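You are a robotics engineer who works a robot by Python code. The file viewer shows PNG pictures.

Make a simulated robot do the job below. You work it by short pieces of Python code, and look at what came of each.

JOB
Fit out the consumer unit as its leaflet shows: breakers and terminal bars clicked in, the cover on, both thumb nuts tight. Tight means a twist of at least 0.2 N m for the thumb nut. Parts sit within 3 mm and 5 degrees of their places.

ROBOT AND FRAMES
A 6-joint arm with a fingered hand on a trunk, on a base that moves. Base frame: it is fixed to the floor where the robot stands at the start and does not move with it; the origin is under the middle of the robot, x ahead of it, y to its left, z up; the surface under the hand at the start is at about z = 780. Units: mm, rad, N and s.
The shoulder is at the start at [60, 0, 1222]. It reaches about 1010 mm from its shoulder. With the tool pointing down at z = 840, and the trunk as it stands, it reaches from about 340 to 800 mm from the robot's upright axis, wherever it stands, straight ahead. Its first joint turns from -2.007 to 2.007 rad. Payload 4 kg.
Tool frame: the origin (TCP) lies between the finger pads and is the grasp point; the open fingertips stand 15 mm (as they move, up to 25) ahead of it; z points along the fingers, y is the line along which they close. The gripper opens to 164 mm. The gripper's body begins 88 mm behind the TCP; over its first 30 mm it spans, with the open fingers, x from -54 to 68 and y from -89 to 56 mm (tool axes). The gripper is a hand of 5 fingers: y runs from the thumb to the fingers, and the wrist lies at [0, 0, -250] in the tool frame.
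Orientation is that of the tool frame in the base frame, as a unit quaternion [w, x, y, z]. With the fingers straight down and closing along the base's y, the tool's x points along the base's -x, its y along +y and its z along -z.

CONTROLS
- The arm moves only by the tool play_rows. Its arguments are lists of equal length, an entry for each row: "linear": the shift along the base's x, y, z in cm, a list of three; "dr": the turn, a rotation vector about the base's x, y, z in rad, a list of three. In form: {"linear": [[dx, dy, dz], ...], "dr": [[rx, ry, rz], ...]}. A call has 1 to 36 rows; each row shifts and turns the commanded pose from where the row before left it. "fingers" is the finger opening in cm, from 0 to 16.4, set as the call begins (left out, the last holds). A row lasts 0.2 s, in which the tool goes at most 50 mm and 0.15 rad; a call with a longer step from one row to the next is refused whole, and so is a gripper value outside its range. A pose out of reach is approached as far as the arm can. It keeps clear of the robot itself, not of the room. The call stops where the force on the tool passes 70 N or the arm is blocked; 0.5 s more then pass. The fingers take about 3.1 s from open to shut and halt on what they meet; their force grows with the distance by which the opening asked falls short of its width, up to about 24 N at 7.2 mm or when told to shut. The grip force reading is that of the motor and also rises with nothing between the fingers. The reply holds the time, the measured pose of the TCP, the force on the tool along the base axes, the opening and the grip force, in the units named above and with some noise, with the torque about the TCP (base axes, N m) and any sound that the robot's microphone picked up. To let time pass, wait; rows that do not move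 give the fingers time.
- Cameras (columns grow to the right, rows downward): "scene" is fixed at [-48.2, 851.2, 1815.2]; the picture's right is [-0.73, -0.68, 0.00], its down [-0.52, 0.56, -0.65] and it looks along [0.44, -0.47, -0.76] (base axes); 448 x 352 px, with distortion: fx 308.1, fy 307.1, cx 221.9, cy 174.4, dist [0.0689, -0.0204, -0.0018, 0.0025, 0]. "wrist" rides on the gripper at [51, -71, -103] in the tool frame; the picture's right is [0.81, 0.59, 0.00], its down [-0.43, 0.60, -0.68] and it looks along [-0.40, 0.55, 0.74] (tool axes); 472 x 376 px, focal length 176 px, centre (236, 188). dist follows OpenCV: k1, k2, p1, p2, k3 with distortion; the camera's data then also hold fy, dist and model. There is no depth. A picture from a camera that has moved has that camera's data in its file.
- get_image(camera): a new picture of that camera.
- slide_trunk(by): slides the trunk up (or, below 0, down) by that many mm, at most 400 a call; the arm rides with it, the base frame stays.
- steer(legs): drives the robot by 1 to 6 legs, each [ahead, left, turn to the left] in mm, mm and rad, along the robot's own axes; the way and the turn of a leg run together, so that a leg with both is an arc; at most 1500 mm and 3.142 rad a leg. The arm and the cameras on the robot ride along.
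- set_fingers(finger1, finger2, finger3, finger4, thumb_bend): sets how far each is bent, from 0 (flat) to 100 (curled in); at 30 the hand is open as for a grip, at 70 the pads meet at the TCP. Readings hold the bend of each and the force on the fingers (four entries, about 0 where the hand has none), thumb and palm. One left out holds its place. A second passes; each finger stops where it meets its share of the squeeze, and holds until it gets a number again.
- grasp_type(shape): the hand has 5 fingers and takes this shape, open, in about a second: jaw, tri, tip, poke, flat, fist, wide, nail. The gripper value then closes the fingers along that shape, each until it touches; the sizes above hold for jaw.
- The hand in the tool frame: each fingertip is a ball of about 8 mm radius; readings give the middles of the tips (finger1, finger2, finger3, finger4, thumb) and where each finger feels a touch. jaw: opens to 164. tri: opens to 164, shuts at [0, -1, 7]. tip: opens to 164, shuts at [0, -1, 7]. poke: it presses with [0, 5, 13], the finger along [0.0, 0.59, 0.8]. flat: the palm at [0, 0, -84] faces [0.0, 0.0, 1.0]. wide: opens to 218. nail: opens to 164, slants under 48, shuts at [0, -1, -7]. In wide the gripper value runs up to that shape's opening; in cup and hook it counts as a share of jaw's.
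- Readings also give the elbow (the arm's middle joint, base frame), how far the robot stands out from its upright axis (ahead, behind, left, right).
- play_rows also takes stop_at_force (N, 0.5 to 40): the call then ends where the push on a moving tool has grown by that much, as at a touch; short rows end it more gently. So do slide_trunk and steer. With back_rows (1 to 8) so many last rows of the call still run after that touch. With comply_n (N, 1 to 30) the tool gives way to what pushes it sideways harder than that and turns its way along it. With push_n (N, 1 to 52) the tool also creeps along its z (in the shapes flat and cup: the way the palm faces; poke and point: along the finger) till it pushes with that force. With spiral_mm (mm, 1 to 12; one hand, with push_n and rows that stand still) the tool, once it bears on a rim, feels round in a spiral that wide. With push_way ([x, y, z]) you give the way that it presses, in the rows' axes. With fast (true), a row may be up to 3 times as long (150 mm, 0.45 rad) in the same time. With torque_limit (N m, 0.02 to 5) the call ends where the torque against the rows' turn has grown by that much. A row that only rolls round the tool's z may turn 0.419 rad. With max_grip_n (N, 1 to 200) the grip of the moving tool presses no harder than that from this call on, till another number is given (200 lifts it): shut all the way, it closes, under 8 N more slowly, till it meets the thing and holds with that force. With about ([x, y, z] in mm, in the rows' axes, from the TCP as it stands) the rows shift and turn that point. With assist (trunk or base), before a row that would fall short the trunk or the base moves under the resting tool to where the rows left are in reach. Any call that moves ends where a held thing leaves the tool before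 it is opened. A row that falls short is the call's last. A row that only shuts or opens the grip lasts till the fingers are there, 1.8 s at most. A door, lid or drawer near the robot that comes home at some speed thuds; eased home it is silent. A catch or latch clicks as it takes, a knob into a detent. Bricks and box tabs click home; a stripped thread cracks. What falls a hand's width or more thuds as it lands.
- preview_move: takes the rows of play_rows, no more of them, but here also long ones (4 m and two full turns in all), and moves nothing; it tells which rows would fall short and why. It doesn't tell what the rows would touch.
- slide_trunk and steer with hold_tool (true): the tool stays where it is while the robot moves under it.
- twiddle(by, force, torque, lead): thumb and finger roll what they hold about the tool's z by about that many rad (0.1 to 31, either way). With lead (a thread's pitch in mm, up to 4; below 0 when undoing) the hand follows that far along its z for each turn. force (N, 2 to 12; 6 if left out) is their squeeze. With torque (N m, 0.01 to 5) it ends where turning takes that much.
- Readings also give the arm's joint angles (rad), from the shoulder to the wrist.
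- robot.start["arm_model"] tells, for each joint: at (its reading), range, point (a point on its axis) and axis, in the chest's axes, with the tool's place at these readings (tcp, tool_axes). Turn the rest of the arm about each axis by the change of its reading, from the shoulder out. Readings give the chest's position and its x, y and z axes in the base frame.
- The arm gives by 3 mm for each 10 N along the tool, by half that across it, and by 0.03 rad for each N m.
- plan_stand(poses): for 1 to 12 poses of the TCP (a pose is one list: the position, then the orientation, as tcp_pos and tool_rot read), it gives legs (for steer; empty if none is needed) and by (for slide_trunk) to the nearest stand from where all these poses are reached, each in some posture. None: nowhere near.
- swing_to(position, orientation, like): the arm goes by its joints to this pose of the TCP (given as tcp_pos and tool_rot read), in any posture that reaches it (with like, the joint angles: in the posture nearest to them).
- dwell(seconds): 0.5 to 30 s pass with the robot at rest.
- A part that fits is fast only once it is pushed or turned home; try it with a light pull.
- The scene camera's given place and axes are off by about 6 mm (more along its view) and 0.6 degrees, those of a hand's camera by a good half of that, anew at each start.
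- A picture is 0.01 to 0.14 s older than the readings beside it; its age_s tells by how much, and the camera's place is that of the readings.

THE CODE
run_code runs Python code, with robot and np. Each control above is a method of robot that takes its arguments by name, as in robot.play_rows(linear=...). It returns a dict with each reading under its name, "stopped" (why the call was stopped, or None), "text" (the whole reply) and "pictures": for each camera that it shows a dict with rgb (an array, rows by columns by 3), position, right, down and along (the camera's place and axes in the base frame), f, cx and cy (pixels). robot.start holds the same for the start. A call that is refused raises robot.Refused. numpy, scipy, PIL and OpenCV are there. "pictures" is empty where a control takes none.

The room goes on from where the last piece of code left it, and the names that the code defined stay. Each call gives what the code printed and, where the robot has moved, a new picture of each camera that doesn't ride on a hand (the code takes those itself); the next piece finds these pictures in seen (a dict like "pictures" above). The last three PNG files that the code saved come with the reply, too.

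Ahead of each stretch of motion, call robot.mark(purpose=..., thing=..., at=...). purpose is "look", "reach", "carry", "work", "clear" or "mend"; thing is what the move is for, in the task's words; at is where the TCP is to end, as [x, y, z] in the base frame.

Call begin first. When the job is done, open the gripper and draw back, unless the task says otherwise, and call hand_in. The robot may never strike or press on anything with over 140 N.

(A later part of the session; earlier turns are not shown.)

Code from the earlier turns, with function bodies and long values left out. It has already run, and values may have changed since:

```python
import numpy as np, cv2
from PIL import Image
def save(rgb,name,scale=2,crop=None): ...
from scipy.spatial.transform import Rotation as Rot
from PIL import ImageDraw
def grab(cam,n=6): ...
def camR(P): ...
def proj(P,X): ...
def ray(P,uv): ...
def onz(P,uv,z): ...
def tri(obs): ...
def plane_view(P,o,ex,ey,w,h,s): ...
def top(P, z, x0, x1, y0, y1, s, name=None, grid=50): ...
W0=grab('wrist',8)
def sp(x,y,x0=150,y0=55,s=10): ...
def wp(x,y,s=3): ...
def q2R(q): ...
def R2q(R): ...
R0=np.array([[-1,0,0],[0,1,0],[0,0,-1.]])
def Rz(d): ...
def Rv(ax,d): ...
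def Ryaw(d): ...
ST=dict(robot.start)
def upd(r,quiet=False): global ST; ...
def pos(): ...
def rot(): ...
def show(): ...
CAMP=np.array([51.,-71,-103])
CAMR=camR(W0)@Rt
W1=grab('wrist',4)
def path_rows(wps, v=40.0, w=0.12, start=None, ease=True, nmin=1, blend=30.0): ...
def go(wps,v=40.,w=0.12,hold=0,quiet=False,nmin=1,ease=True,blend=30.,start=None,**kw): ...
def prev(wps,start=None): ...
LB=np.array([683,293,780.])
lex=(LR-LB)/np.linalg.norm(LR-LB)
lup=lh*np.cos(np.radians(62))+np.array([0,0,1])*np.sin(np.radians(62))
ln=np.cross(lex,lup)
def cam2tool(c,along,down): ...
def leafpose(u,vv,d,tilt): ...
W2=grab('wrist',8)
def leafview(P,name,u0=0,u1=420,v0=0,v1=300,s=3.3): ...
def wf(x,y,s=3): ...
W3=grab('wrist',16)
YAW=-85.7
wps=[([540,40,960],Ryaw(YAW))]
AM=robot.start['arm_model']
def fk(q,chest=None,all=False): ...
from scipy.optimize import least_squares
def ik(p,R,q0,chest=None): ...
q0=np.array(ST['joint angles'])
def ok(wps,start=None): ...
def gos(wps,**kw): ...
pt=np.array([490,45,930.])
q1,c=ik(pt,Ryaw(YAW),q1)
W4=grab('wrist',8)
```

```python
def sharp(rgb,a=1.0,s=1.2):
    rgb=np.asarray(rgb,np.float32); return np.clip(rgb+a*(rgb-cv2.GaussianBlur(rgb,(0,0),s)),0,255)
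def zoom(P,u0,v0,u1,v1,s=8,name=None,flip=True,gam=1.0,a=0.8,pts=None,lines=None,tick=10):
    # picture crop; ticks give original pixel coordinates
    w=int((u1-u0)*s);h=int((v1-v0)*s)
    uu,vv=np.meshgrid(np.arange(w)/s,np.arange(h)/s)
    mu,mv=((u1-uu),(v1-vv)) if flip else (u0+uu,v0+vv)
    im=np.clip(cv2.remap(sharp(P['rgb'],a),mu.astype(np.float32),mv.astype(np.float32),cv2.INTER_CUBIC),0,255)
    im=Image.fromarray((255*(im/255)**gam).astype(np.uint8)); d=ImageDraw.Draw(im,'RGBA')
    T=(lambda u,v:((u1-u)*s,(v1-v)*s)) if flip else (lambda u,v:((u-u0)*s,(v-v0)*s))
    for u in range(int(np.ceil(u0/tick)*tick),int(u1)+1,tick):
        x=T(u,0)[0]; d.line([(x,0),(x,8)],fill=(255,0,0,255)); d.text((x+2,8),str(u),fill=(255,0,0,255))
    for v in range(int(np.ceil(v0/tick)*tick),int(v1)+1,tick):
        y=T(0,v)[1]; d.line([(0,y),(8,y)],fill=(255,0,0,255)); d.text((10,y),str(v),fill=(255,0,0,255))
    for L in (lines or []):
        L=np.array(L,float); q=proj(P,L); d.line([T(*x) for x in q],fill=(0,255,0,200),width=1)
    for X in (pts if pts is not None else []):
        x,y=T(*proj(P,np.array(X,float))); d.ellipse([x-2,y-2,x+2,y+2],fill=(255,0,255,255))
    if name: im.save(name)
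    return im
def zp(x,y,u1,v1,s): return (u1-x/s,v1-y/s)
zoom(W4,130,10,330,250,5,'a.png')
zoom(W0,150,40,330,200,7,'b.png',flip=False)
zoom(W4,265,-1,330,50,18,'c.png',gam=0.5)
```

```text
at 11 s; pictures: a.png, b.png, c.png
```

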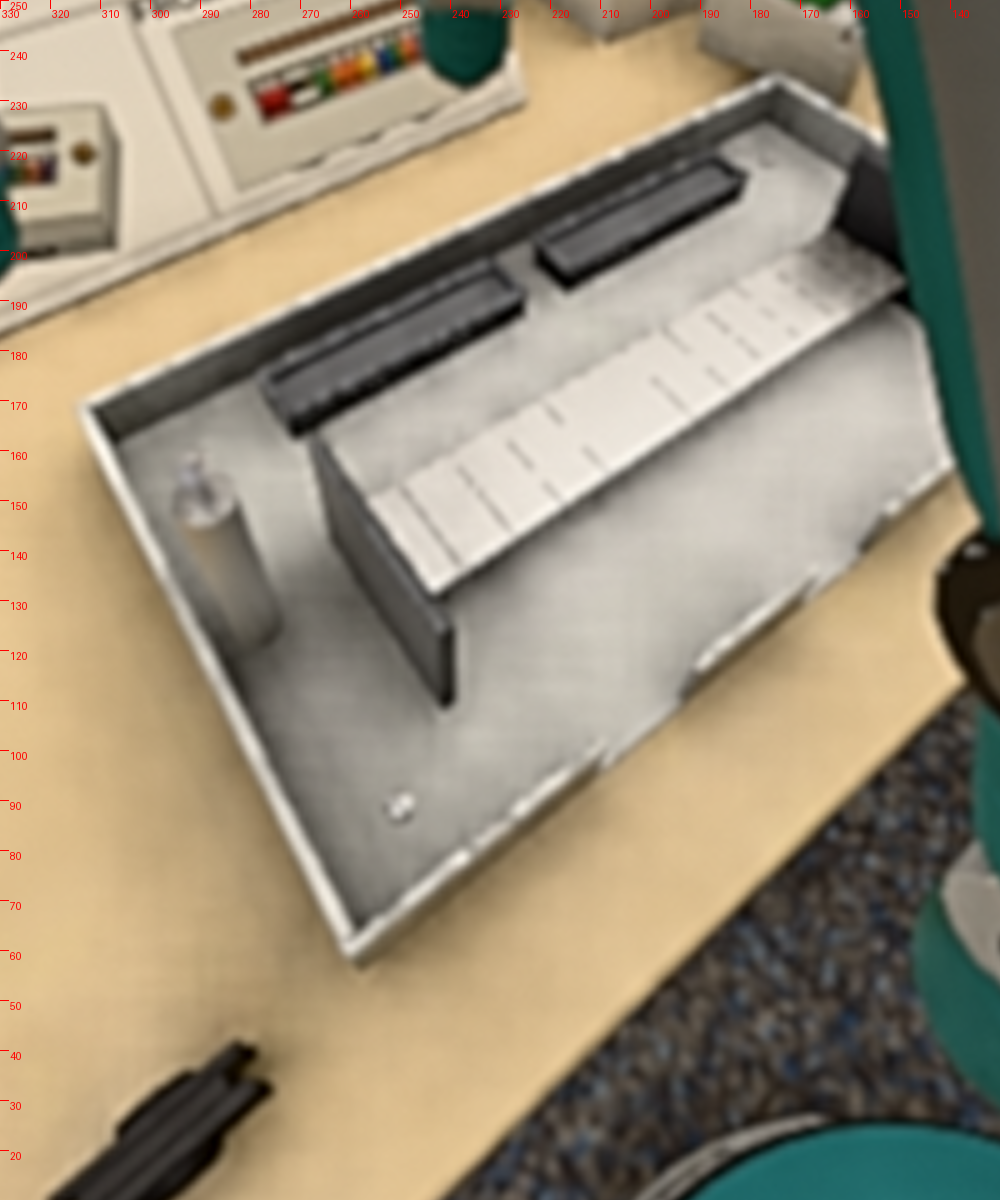

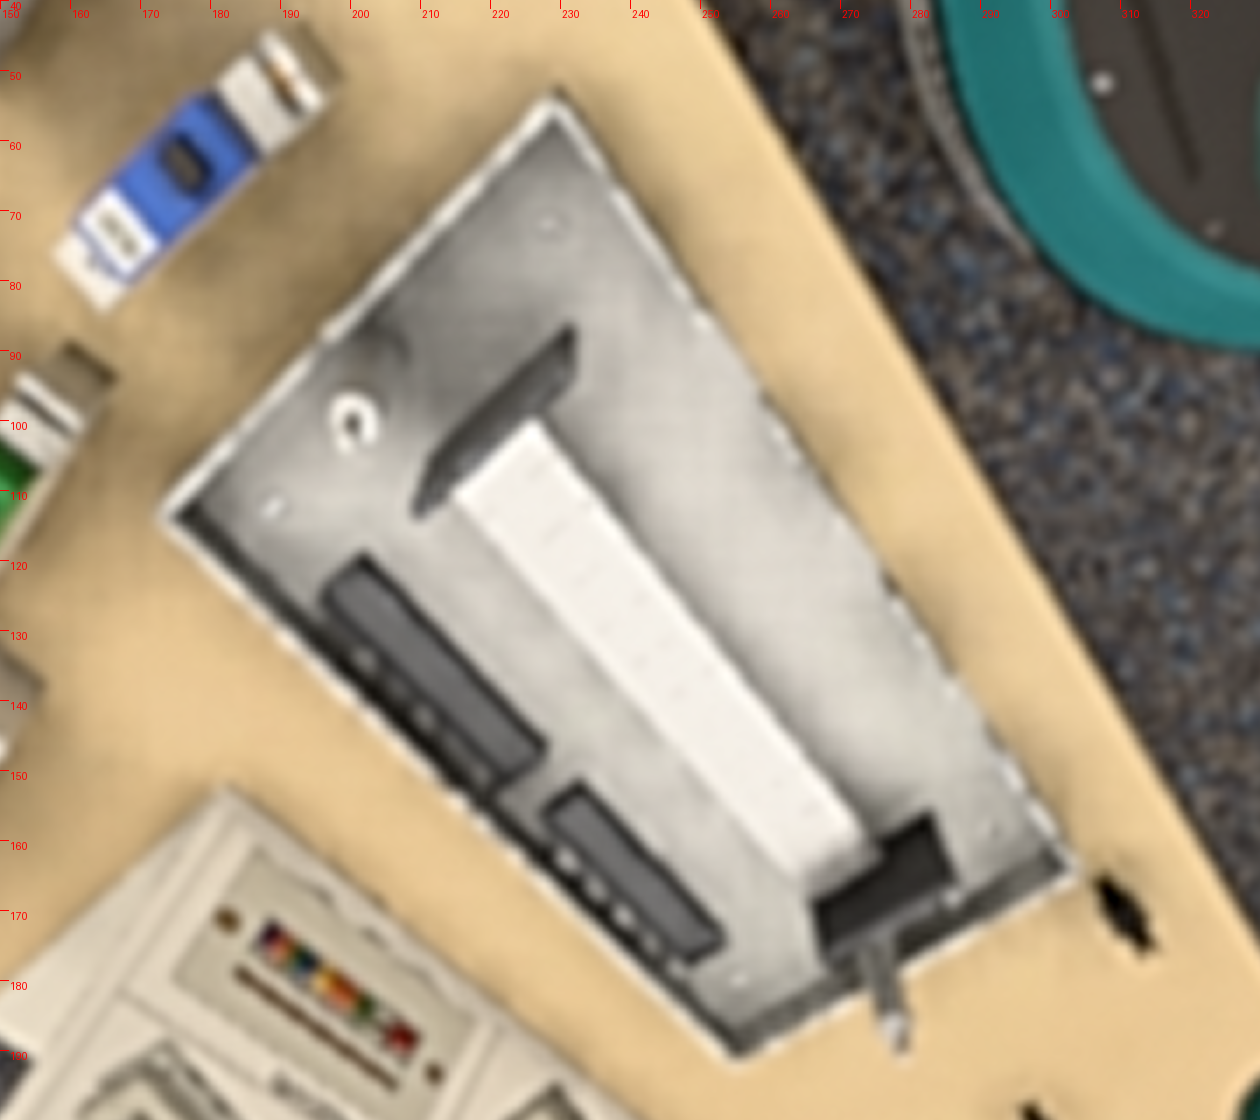

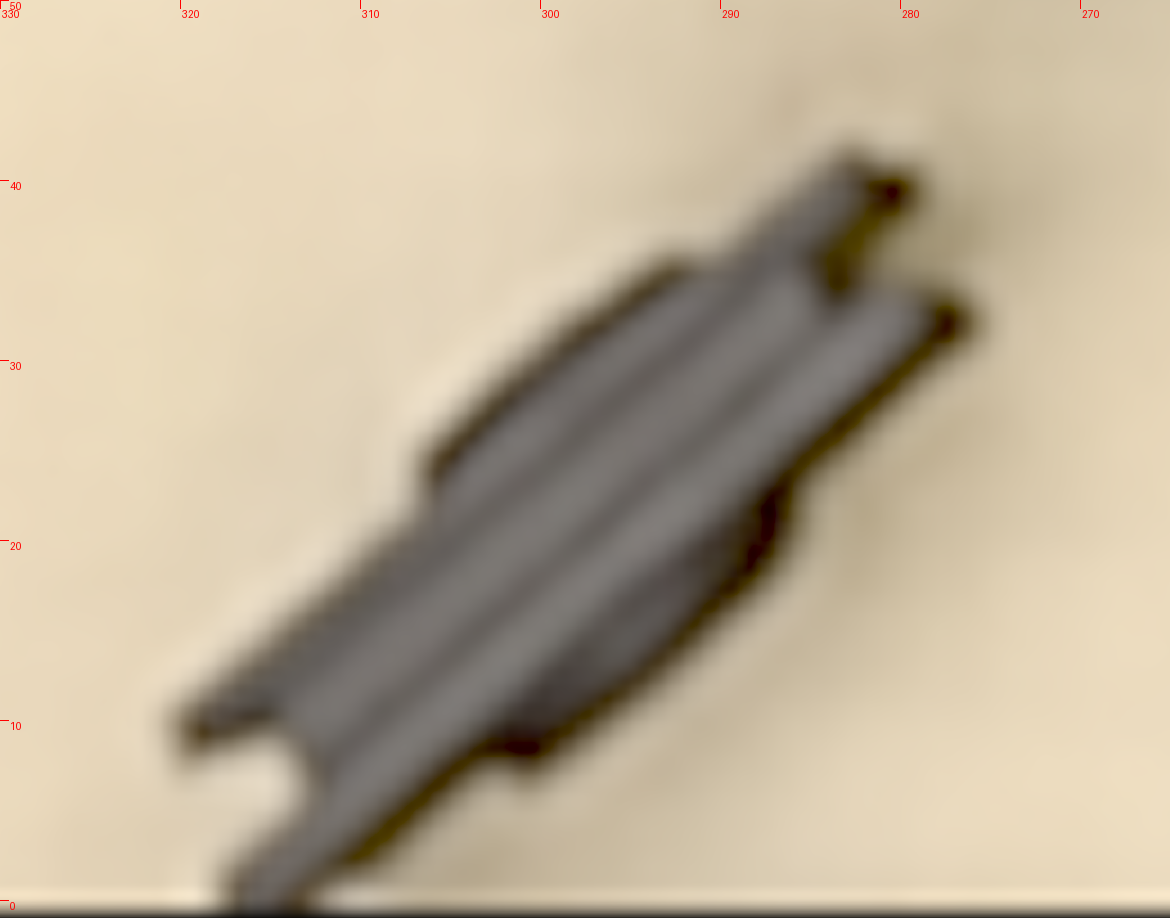

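```python
A=lambda x,y: zp(x,y,330,250,5)
B=lambda x,y: (150+x/7,40+y/7)
F={'BL':((80,403),(737,1066)),'BR':((778,72),(157,515)),'FL':((345,955),(1082,872)),'sFL':((400,808),(990,828)),'sBR':((767,157),(273,507)),'studL':((195,462),(903,1048)),'pilL':((203,497),(893,1025)),
'plBT':((315,428),(828,978)),'plFT':((447,622),(962,905)),'plFB':((445,707),(930,813)),'h2FRb':((745,187),(362,550)),'h2FLb':((567,290),(548,745)),'h1FRb':((525,307),(578,780)),'h1FLb':((297,437),(725,940)),'leaf':((525,100),(228,785))}
for k,(a,b) in F.items():
    X,e=tri([(W4,A(*a)),(W0,B(*b))]); print(k,X.round(1),e)
```

```text
BL [618.4 108.2 809.7] [array([-0.8, -0.7]), array([-0.2,  0.5])]
BR [ 638.5 -212.6  811.5] [array([-0.4, -0.4]), array([-0.3,  0.6])]
FL [450.  100.6 804.3] [array([-0.3, -0.5]), array([-0.2,  0.1])]
sFL [473.3  75.9 782. ] [array([-0.4, -0.5]), array([-0.2,  0.2])]
sBR [ 615.2 -189.8  788.6] [array([-0.1, -0.1]), array([-0.1,  0.2])]
studL [535.6  86.6 868.2] [array([-1.1, -1.1]), array([-0.3,  0.6])]
pilL [537.5  88.  852.2] [array([-0.9, -0.9]), array([-0.2,  0.5])]
plBT [547.7  56.4 845. ] [array([-0.3, -0.3]), array([-0.1,  0.2])]
plFT [488.2  53.8 844.4] [array([1. , 1.3]), array([ 0.5, -0.5])]
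plFB [489.2  53.8 782.9] [array([0.1, 0.1]), array([ 0., -0.])]
h2FRb [ 600.5 -162.1  792.7] [array([-0.5, -0.5]), array([-0.3,  0.6])]
h2FLb [595.2 -64.3 788.4] [array([-0.2, -0.2]), array([-0.1,  0.2])]
h1FRb [595.3 -45.2 788.9] [array([-0.4, -0.4]), array([-0.2,  0.3])]
h1FLb [587.5  53.5 791.4] [array([0.7, 0.7]), array([ 0.2, -0.5])]
leaf [ 710.7 -123.8  786.2] [array([-0.3, -0.4]), array([-0.2,  0.4])]
at 11 s; pictures: none, as the robot has not moved
```

```python
VIEWS={}
def snap(name,n=8,show_=True,s=2.5):
    P=grab('wrist',n); P['st']=dict(ST); P['name']=name
    Rc=camR(P); P['Rt']=Rc.T@CAMR; P['pt']=P['position']-P['Rt']@CAMP
    P['tips']=np.array(ST['fingertips']); VIEWS[name]=P
    if show_: save(sharp(P['rgb'],0.6)[::-1,::-1],'w.png',s)
    return P
for n,P in [('W0',W0),('W1',W1),('W2',W2),('W3',W3),('W4',W4)]:
    Rc=camR(P); P['Rt']=Rc.T@CAMR; P['pt']=P['position']-P['Rt']@CAMP; P['name']=n; VIEWS[n]=P
    print(n,P['pt'].round(1),P['Rt'][:,2].round(4))
robot.mark(purpose='reach',thing='grommet',at=[443,143,800])
gos([([443,143,865],Ryaw(YAW))],fingers=4.0,v=20,hold=3)
print(ST['fingertips'],ST['bend'])
W5=snap('W5',s=3)
```

```text
W0 [ 488.1 -174.8 1111. ] [-0.002  0.    -1.   ]
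W1 [ 487.8 -174.5 1111.2] [-3.e-03 -4.e-04 -1.e+00]
W2 [652.3 -21.5 981.9] [ 0.513   0.0442 -0.8573]
W3 [699.9  27.3 992.7] [ 0.604   0.0618 -0.7946]
W4 [490.1  46.3 930.4] [-4.6e-03  9.0e-04 -1.0e+00]
t 13.8 pos [444.0, 143.7, 864.8] yaw -85.7 z [ 0.003  0.003 -1.   ] F [-0.7, 0.5, 0.1] M [0.04, 0.01, 0.04] open 41.9 grip 8.1  
   > mean force: [0.0, -0.06, -0.03]
   > joints allow a turn about the tool's z of: [2.618, -3.316]
[[111.9, -36.2, -10.2], [15.9, 20.6, 6.3], [-15.6, 21.1, 5.5], [-111.9, -36.0, -9.6], [0.2, -30.0, 6.4]] [0.0, 61.0, 61.0, 0.0, 59.0]
at 14 s; pictures: scene, w.png
```

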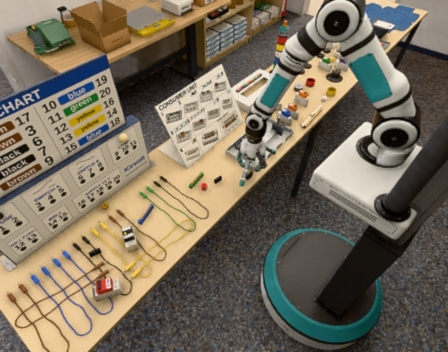

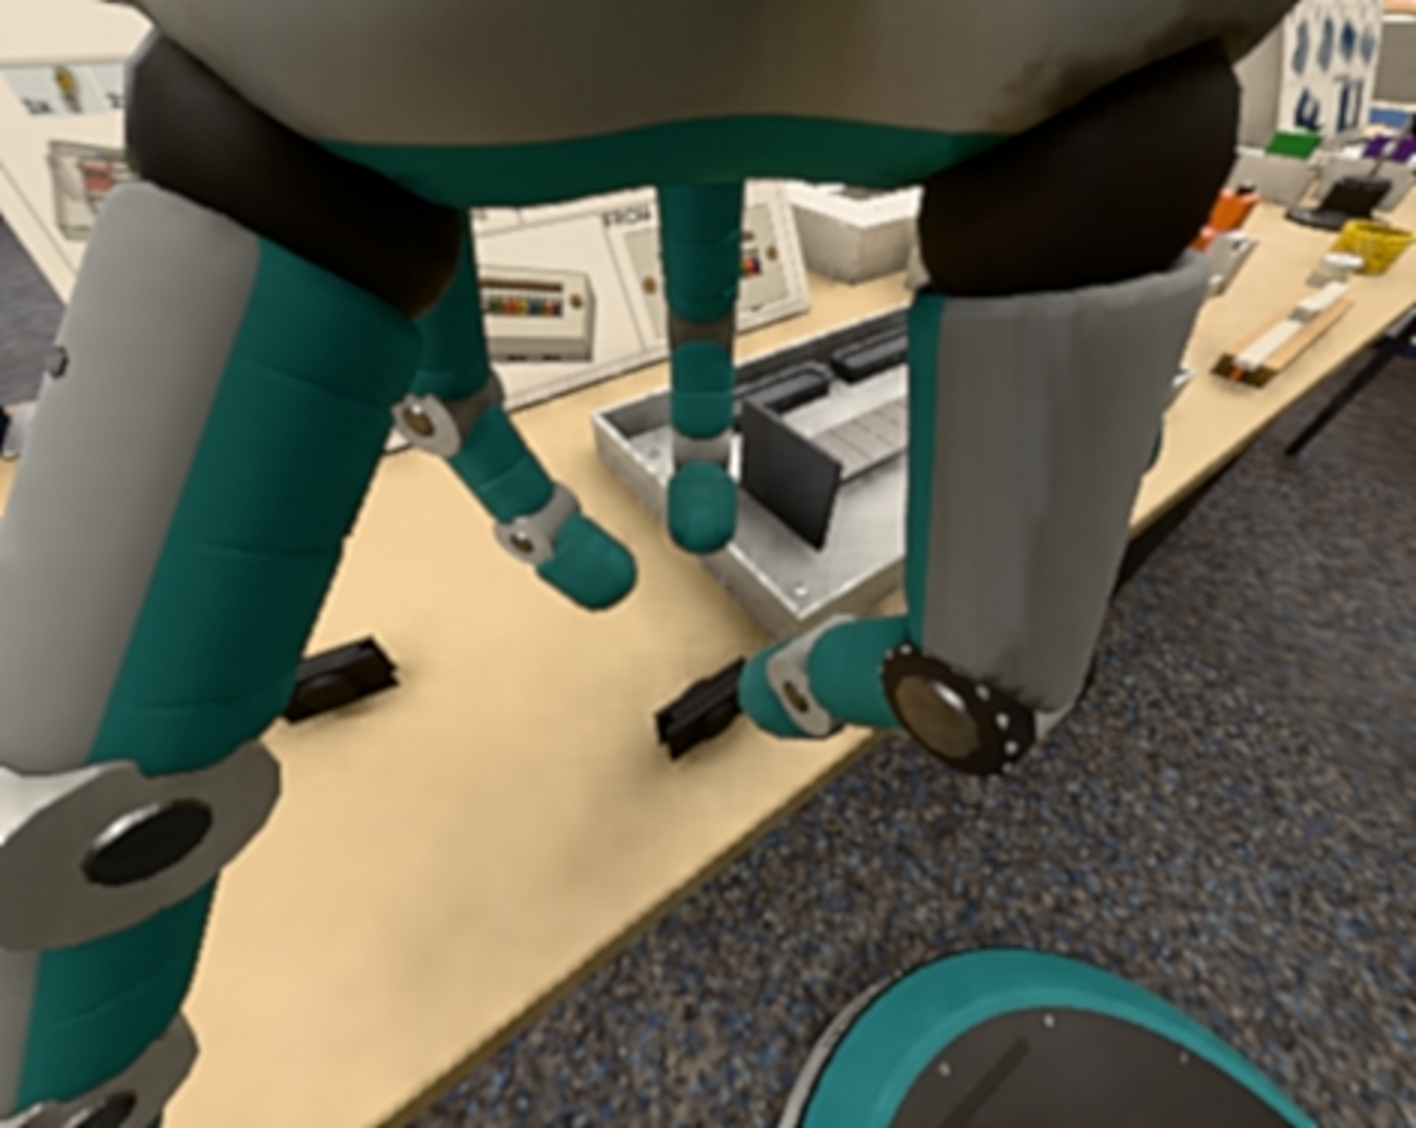

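```python
for i in range(3):
    r=robot.get_image(camera='wrist'); p_=r['pictures']['wrist']; print(r['text'],r['taken'],p_['position'],p_['along'])
print(W5['pt'],W5['Rt'][:,2],pos())
def ballcirc(P,c,r=8):
    d=c-P['position'];D=np.linalg.norm(d);d/=D
    a=np.cross(d,[0.3,0.2,1]);a/=np.linalg.norm(a);b=np.cross(d,a)
    t=np.linspace(0,2*np.pi,40)[:,None]; k=np.sqrt(1-(r/D)**2)
    return c-d*r*r/D+r*k*(a*np.cos(t)+b*np.sin(t))
def tipl(P): return [ballcirc(P,P['pt']+P['Rt']@t) for t in P['tips']]
zoom(W5,160,110,320,260,7,'a.png',lines=tipl(W5))
W4['tips']=W1['tips']=np.array([[112.5, -36.7, -10.4], [53.1, 72.3, 7.4], [-53.2, 72.9, 7.5], [-112.2, -35.9, -9.7], [-0.2, -89.8, 6.9]])
zoom(W4,60,0,380,260,4,'b.png',lines=tipl(W4))
```

```text
taken  [368.8 188.3 968.7] [ 0.5765 -0.3561 -0.7355]
taken  [368.8 188.3 968.7] [ 0.5765 -0.3561 -0.7355]
taken  [368.8 188.3 968.7] [ 0.5765 -0.3561 -0.7355]
[443.43315337 142.90979608 865.64359891] [ 4.63384376e-04  1.99972233e-03 -9.99997893e-01] [444.  143.7 864.8]
at 14 s; pictures: a.png, b.png
```

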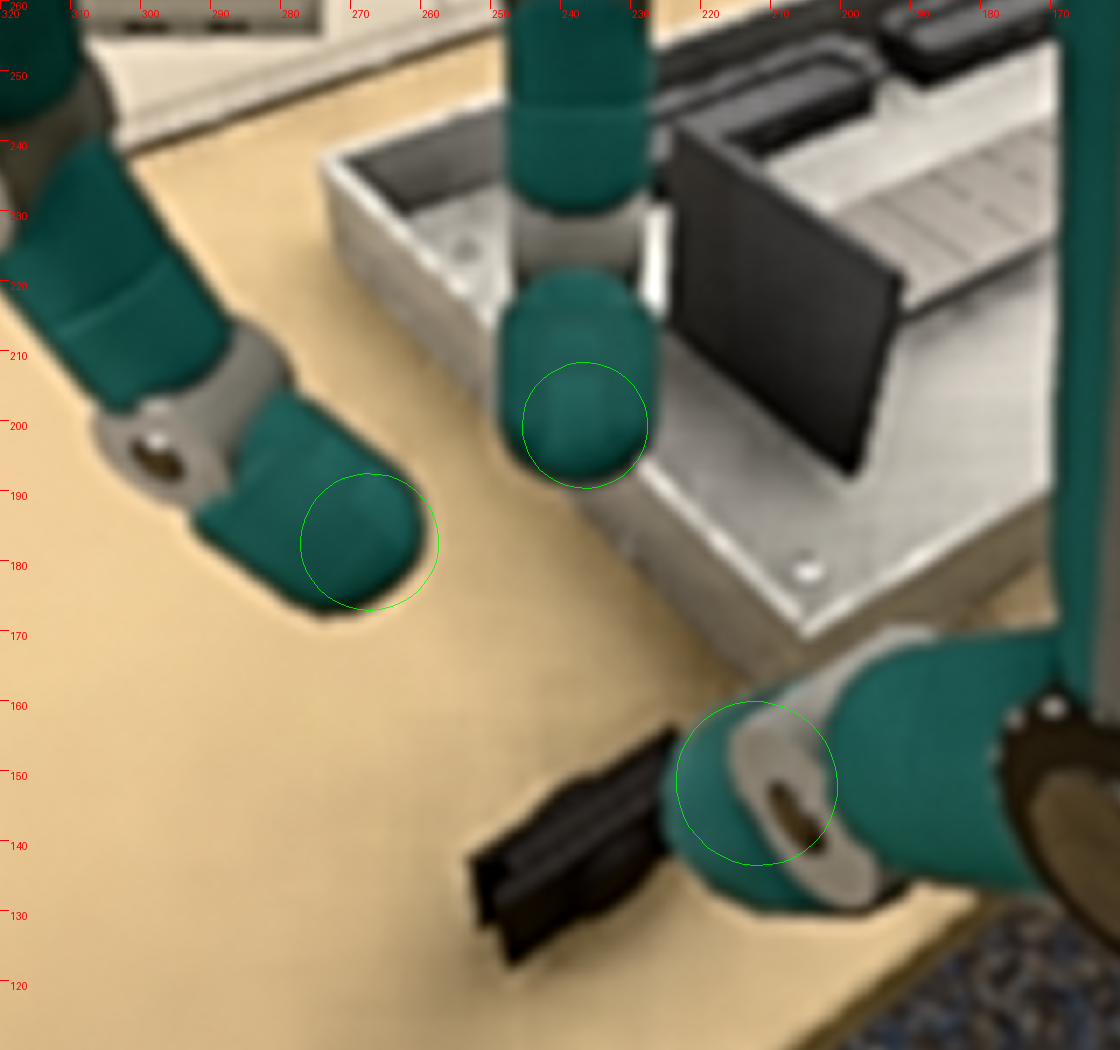

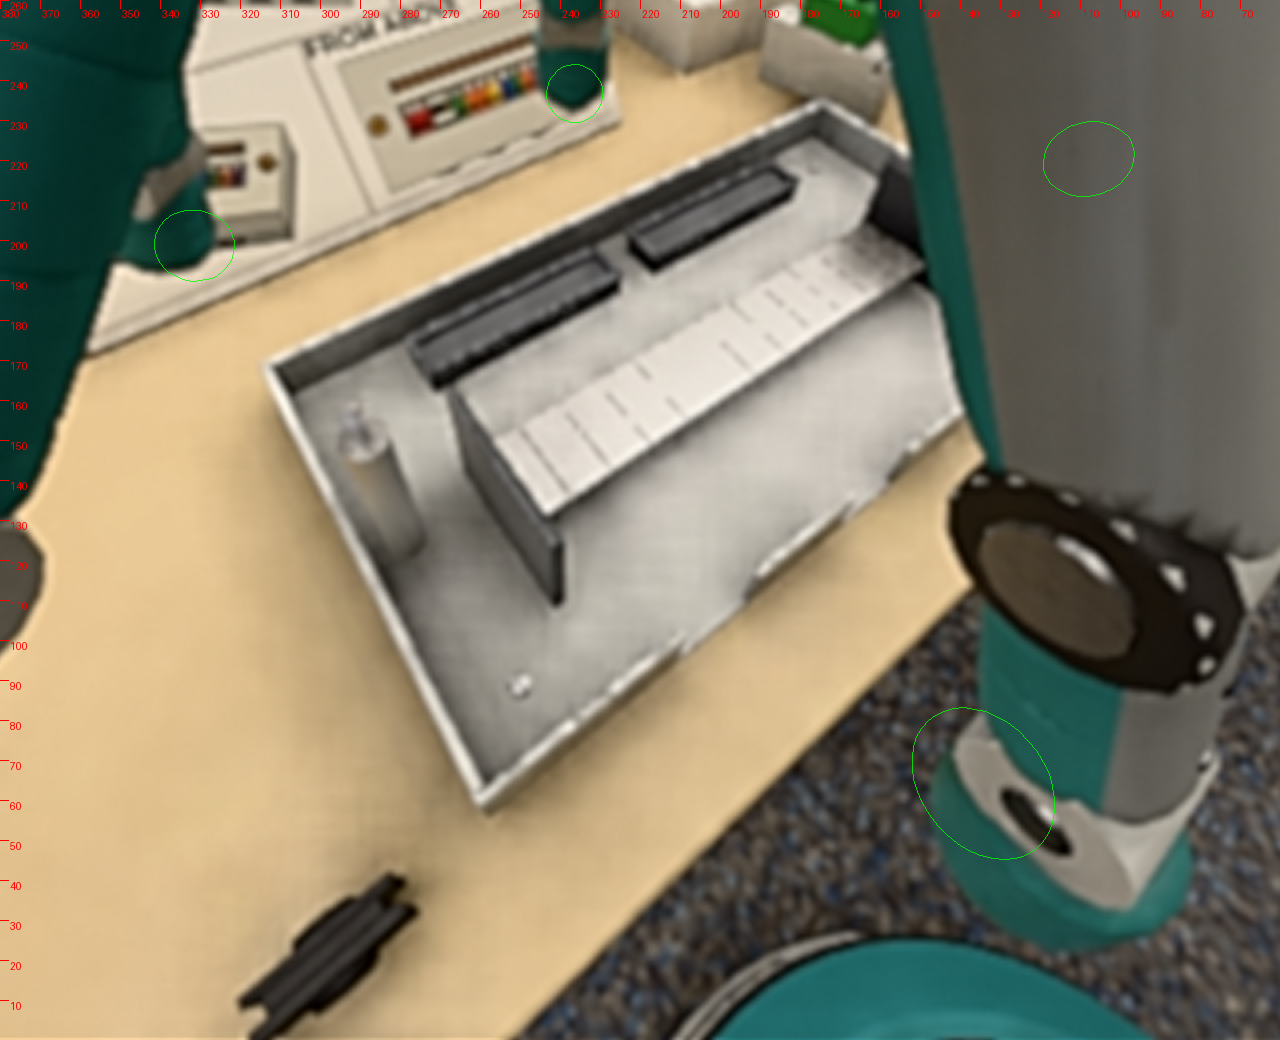

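```python
CAMR=camR(W0)@R0
CAMP=np.array([51.4,-70.8,-103.])
def setpose(P):
    if 'nom' not in P: P['nom']=(np.array(P['position']),camR(P))
    c,Rc=P['nom']; P['Rt']=Rc.T@CAMR; P['pt']=c-P['Rt']@CAMP
MNT=np.zeros(6)
def applym(P,m=None):
    m=MNT if m is None else m
    Q=dict(P); Q['position']=P['pt']+P['Rt']@(CAMP+m[:3])
    Rc=(P['Rt']@Rot.from_rotvec(m[3:6]).as_matrix()@CAMR.T).T
    Q['right'],Q['down'],Q['along']=Rc; Q['cx']=235.5;Q['cy']=187.5
    return Q
for n,P in VIEWS.items(): setpose(P); print(n,P['pt'].round(1),P['Rt'][:,2].round(4))
ims=[plane_view(applym(VIEWS[n]),LB+lex*130+lup*150,lex,-lup,300,170,2.2) for n in ['W0','W1','W2','W3','W4','W5']]
Image.fromarray(np.vstack([np.hstack(ims[i:i+2]) for i in (0,2,4)])).save('a.png')
```

```text
W0 [ 488.7 -175.  1111.1] [-0.  0. -1.]
W1 [ 488.4 -174.7 1111.3] [-1.e-03 -4.e-04 -1.e+00]
W2 [652.5 -22.1 982.1] [ 0.5141  0.0427 -0.8567]
W3 [700.1  26.7 992.9] [ 0.6051  0.0602 -0.7939]
W4 [490.   45.7 930.5] [-0.0045 -0.0011 -1.    ]
W5 [443.3 142.3 865.7] [ 6.e-04  0.e+00 -1.e+00]
at 14 s; pictures: a.png
```

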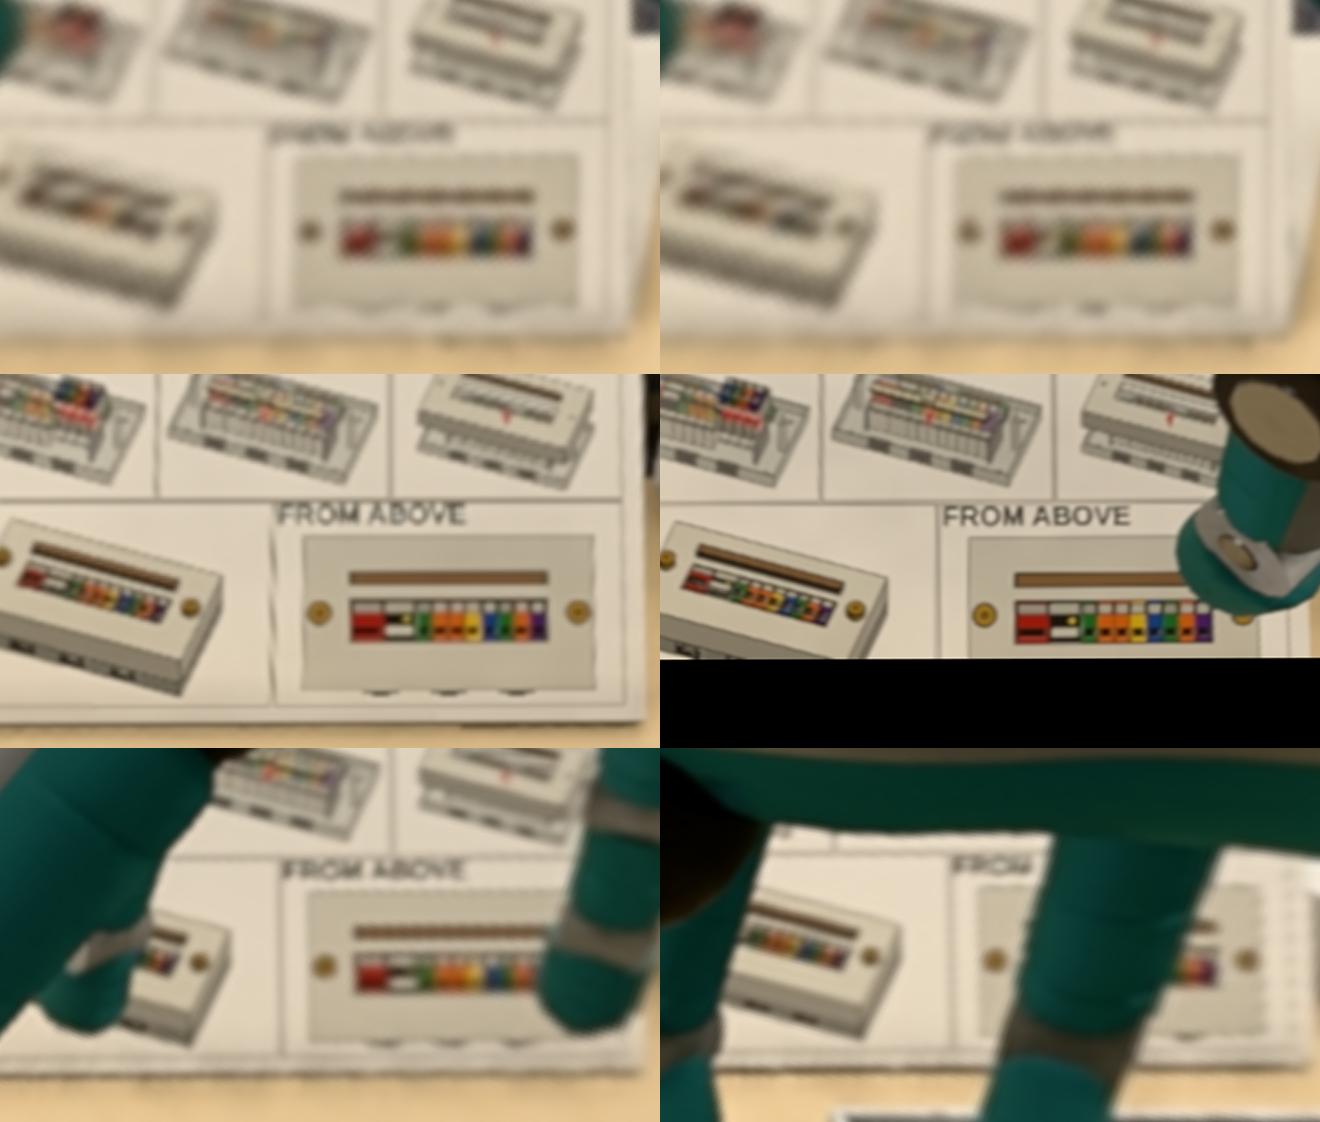

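```python
O=LB+ln*8+lex*100+lup*300; sc=2.0
RV={n:cv2.cvtColor(plane_view(applym(VIEWS[n],np.zeros(6)),O,lex,-lup,340,320,sc),cv2.COLOR_RGB2GRAY).astype(np.float32) for n in VIEWS}
cand={'nutL':(273,43),'nutR':(388,43),'nutp':(216,45),'from':(262,83),'above':(325,85),'corner':(412,2),'red':(297,38),'pur':(368,38),'s7':(250,130),'s8':(355,130),'s4':(350,220),'s3':(255,220),'unit':(215,285),'pc':(210,12),'x7':(305,95),'x6':(203,95)}
OBS={}
def px2X(x,y): return O+lex*x/sc-lup*y/sc
for k,(u,v) in cand.items():
    x=int((u-100)*sc);y=int((300-v)*sc);h=26
    T=RV['W2'][y-h:y+h+1,x-h:x+h+1]
    OBS[k]={'W2':proj(applym(VIEWS['W2'],np.zeros(6)),px2X(x,y))}
    for n in ['W0','W1','W3','W4','W5']:
        m=14;I=RV[n][max(y-h-m,0):y+h+m+1,x-h-m:x+h+m+1]
        if I.shape!=(2*(h+m)+1,)*2 or T.shape!=(2*h+1,)*2 : continue
        Tb=cv2.GaussianBlur(T,(0,0),2.5) if n in('W0','W1') else T
        c=cv2.matchTemplate(I,Tb,cv2.TM_CCOEFF_NORMED);j,i=np.unravel_index(c.argmax(),c.shape)
        if c.max()>0.85 and 0<i<2*m and 0<j<2*m:
            di=(c[j,i-1]-c[j,i+1])/(2*(c[j,i-1]-2*c[j,i]+c[j,i+1]));dj=(c[j-1,i]-c[j+1,i])/(2*(c[j-1,i]-2*c[j,i]+c[j+1,i]))
            OBS[k][n]=proj(applym(VIEWS[n],np.zeros(6)),px2X(x+i+di-m,y+j+dj-m))
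    print(k,list(OBS[k]))
OBS={k:v for k,v in OBS.items() if len(v)>=2}
C=lambda x,y: zp(x,y,320,260,7)
for k in ['BL','BR','FL','sFL','sBR','plFB','h2FRb','h2FLb','h1FRb']:
    OBS[k]={'W4':A(*F[k][0]),'W0':B(*F[k][1])}
OBS['BL']['W5']=C(320,155);OBS['FL']['W5']=C(806,637);OBS['sFL']['W5']=C(808,570);OBS['plFB']['W5']=C(852,477)
OBS['sBL']={'W5':C(465,250),'W0':B(741,978)}
def BA(OBS,extra=None,pn=0.4,verbose=True):
    keys=list(OBS); vs=sorted({n for k in keys for n in OBS[k]})
    X0=np.array([tri([(applym(VIEWS[n]),uv) for n,uv in OBS[k].items()])[0] for k in keys])
    def f(x):
        m=x[:6];X=x[6:6+3*len(keys)].reshape(-1,3);dv=x[6+3*len(keys):].reshape(-1,6);res=[m[:3]/2.5,m[3:]/0.006]
        Ps={}
        for n,d in zip(vs,dv):
            P=dict(VIEWS[n]);P['pt']=P['pt']+d[:3];P['Rt']=Rot.from_rotvec(d[3:]).as_matrix()@P['Rt'];Ps[n]=applym(P,m);res+=[d[:3]/0.3,d[3:]/0.0007]
        for k,Xk in zip(keys,X):
            for n,uv in OBS[k].items(): res.append((proj(Ps[n],Xk)-uv)/pn)
        if extra: res.append(np.array(extra(dict(zip(keys,X)),m)))
        return np.concatenate(res)
    s=least_squares(f,np.concatenate([MNT,X0.ravel(),np.zeros(6*len(vs))]),x_scale='jac',loss='soft_l1')
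    cov=np.linalg.inv(s.jac.T@s.jac)
    X=dict(zip(keys,s.x[6:6+3*len(keys)].reshape(-1,3)))
    print('mount',s.x[:3].round(2),np.degrees(s.x[3:6]).round(2),'sd',np.sqrt(np.diag(cov))[:3].round(2),np.degrees(np.sqrt(np.diag(cov))[3:6]).round(2),'cost',s.cost)
    if verbose:
        for k in keys: print(k,X[k].round(1),[(n,(proj(applym(VIEWS[n],s.x[:6]),X[k])-uv).round(1).tolist()) for n,uv in OBS[k].items()])
    return s.x[:6],X
def ex1(X,m):
    return [(X['BL'][2]-X['BR'][2])/0.3,(X['BL'][2]-X['FL'][2])/0.3,(X['sFL'][2]-X['sBR'][2])/0.3,(X['sFL'][2]-X['sBL'][2])/0.3]
m,X=BA(OBS,ex1)
```

```text
nutL ['W2', 'W0', 'W1', 'W3']
nutR ['W2', 'W0', 'W1']
nutp ['W2', 'W0', 'W1', 'W3']
from ['W2', 'W0', 'W1', 'W3', 'W4', 'W5']
above ['W2', 'W0']
corner ['W2', 'W0']
red ['W2', 'W0', 'W1', 'W3']
pur ['W2', 'W0', 'W1', 'W3']
s7 ['W2', 'W0', 'W1', 'W3']
s8 ['W2', 'W0', 'W1', 'W3', 'W4']
s4 ['W2', 'W3']
s3 ['W2', 'W0', 'W1', 'W3']
unit ['W2']
pc ['W2', 'W0', 'W1']
x7 ['W2', 'W0', 'W1', 'W3', 'W4']
x6 ['W2', 'W0', 'W1', 'W3']
mount [-4.77  2.91  2.35] [0.13 0.31 0.11] sd [1.33 1.2  1.8 ] [0.13 0.17 0.1 ] cost 23.305906674795366
nutL [717.7  19.6 828. ] [('W2', [0.1, 1.0]), ('W0', [-0.0, -0.0]), ('W1', [-0.1, -0.0]), ('W3', [-0.1, -0.6])]
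nutR [726.3 -91.5 827.9] [('W2', [0.5, 1.0]), ('W0', [0.1, -0.2]), ('W1', [0.1, -0.1])]
nutp [713.1  74.  831.1] [('W2', [-0.1, 0.9]), ('W0', [0.1, -0.1]), ('W1', [0.1, -0.1]), ('W3', [-0.0, -0.4])]
from [736.   31.7 860.9] [('W2', [-0.0, 0.4]), ('W0', [-0.2, 0.4]), ('W1', [-0.2, 0.4]), ('W3', [-0.2, -0.6]), ('W4', [-0.2, -0.2]), ('W5', [0.6, 0.4])]
above [740.6 -29.3 863.8] [('W2', [0.3, 0.7]), ('W0', [-0.0, 0.0])]
corner [ 708.1 -115.4  794.5] [('W2', [0.7, 1.2]), ('W0', [0.2, -0.6])]
red [718.   -3.6 823.1] [('W2', [0.2, 1.1]), ('W0', [-0.1, -0.1]), ('W1', [-0.1, -0.1]), ('W3', [-0.2, -0.6])]
pur [723.1 -72.2 823.5] [('W2', [0.7, 1.3]), ('W0', [-0.1, -0.1]), ('W1', [-0.1, -0.1]), ('W3', [-0.4, -0.7])]
s7 [756.4  45.4 902. ] [('W2', [0.4, 0.6]), ('W0', [-0.6, -1.2]), ('W1', [0.3, -0.1]), ('W3', [-0.2, -0.1])]
s8 [766.6 -57.  900.4] [('W2', [0.4, 0.5]), ('W0', [-0.1, -0.2]), ('W1', [0.2, 0.2]), ('W3', [-0.3, -0.2]), ('W4', [-0.2, -0.3])]
s4 [812.7 -49.4 977.3] [('W2', [0.3, 0.2]), ('W3', [-0.2, -0.0])]
s3 [802.8  44.8 977.9] [('W2', [0.3, 0.1]), ('W0', [-0.1, -0.0]), ('W1', [-0.0, 0.0]), ('W3', [-0.3, -0.0])]
pc [698.7  79.6 801.8] [('W2', [-0.1, 1.2]), ('W0', [0.1, -0.3]), ('W1', [0.1, -0.2])]
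x7 [745.2  -9.4 871.1] [('W2', [0.3, 0.6]), ('W0', [-0.0, 0.1]), ('W1', [-0.0, 0.1]), ('W3', [-0.3, -0.3]), ('W4', [-0.3, -0.3])]
x6 [737.5  89.6 871.4] [('W2', [-0.2, 0.6]), ('W0', [0.0, -0.0]), ('W1', [0.1, 0.0]), ('W3', [0.0, -0.3])]
BL [618.8 105.  812.1] [('W4', [-0.2, -0.4]), ('W0', [-0.5, 0.1]), ('W5', [0.1, 0.1])]
BR [ 638.2 -210.3  812.1] [('W4', [-0.3, -0.3]), ('W0', [-0.1, 0.2])]
FL [451.8  96.5 812.1] [('W4', [-0.8, -0.3]), ('W0', [0.1, 0.2]), ('W5', [0.6, 0.2])]
sFL [474.9  73.3 789.2] [('W4', [-0.3, -0.1]), ('W0', [-0.0, 0.3]), ('W5', [0.0, -0.0])]
sBR [ 615.2 -187.7  789.3] [('W4', [0.0, -0.2]), ('W0', [-0.0, -0.2])]
plFB [489.3  51.5 789.7] [('W4', [-0.5, -0.1]), ('W0', [0.6, -0.2]), ('W5', [0.5, 0.1])]
h2FRb [ 600.5 -160.1  794.2] [('W4', [-0.4, -0.4]), ('W0', [-0.2, 0.3])]
h2FLb [594.6 -63.9 791.2] [('W4', [-0.1, -0.1]), ('W0', [0.0, -0.1])]
h1FRb [594.8 -45.1 792.1] [('W4', [-0.3, -0.2]), ('W0', [-0.1, 0.1])]
sBL [597.4  80.6 789.2] [('W5', [0.1, 0.1]), ('W0', [-0.0, 0.2])]
at 14 s; pictures: none, as the robot has not moved
```

```python
def fingerline(P,rows):
    out=[]
    g=P['rgb']; tealness=(g[...,1]+g[...,2])/2-g[...,0]
    for v in rows:
        t=tealness[v-1:v+2,215:262].mean(0); c=t[20:26].mean(); i0=22
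        l=i0
        bl=t[:5].mean();br=t[-5:].mean()
        while t[l]>(c+bl)/2: l-=1
        r=i0
        while t[r]>(c+br)/2: r+=1
        ul=l+((c+bl)/2-t[l])/(t[l+1]-t[l]);ur=r-((c+br)/2-t[r])/(t[r-1]-t[r])
        out.append((v,215+(ul+ur)/2,ur-ul))
    return np.array(out)
for n,rows in [('W2',[240,244,262,268,272,290,300,310]),('W3',[240,244,262,268,272,290,300,310]),('W5',[198,205,212,238,245,255,275,285,300,310])]:
    print(n,fingerline(VIEWS[n],rows).round(2).tolist())
zoom(W5,215,110,265,165,18,'c.png',gam=0.45)
zoom(W5,325,125,385,175,18,'b.png',gam=0.45)
```

```text
W2 [[240.0, 237.03, 15.35], [244.0, 237.01, 16.73], [262.0, 237.16, 16.2], [268.0, 237.15, 16.95], [272.0, 237.31, 17.69], [290.0, 237.15, 21.05], [300.0, 237.61, 23.57], [310.0, 237.64, 25.51]]
W3 [[240.0, 236.93, 15.3], [244.0, 236.99, 16.52], [262.0, 236.07, 18.16], [268.0, 236.49, 18.14], [272.0, 237.14, 17.66], [290.0, 237.27, 20.88], [300.0, 236.84, 25.18], [310.0, 237.15, 26.43]]
W5 [[198.0, 237.78, 20.26], [205.0, 237.88, 22.83], [212.0, 237.46, 22.32], [238.0, 237.57, 20.3], [245.0, 237.95, 21.36], [255.0, 237.8, 19.2], [275.0, 237.94, 21.94], [285.0, 237.36, 25.55], [300.0, 237.91, 26.48], [310.0, 238.13, 27.88]]
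at 14 s; pictures: c.png, b.png
```

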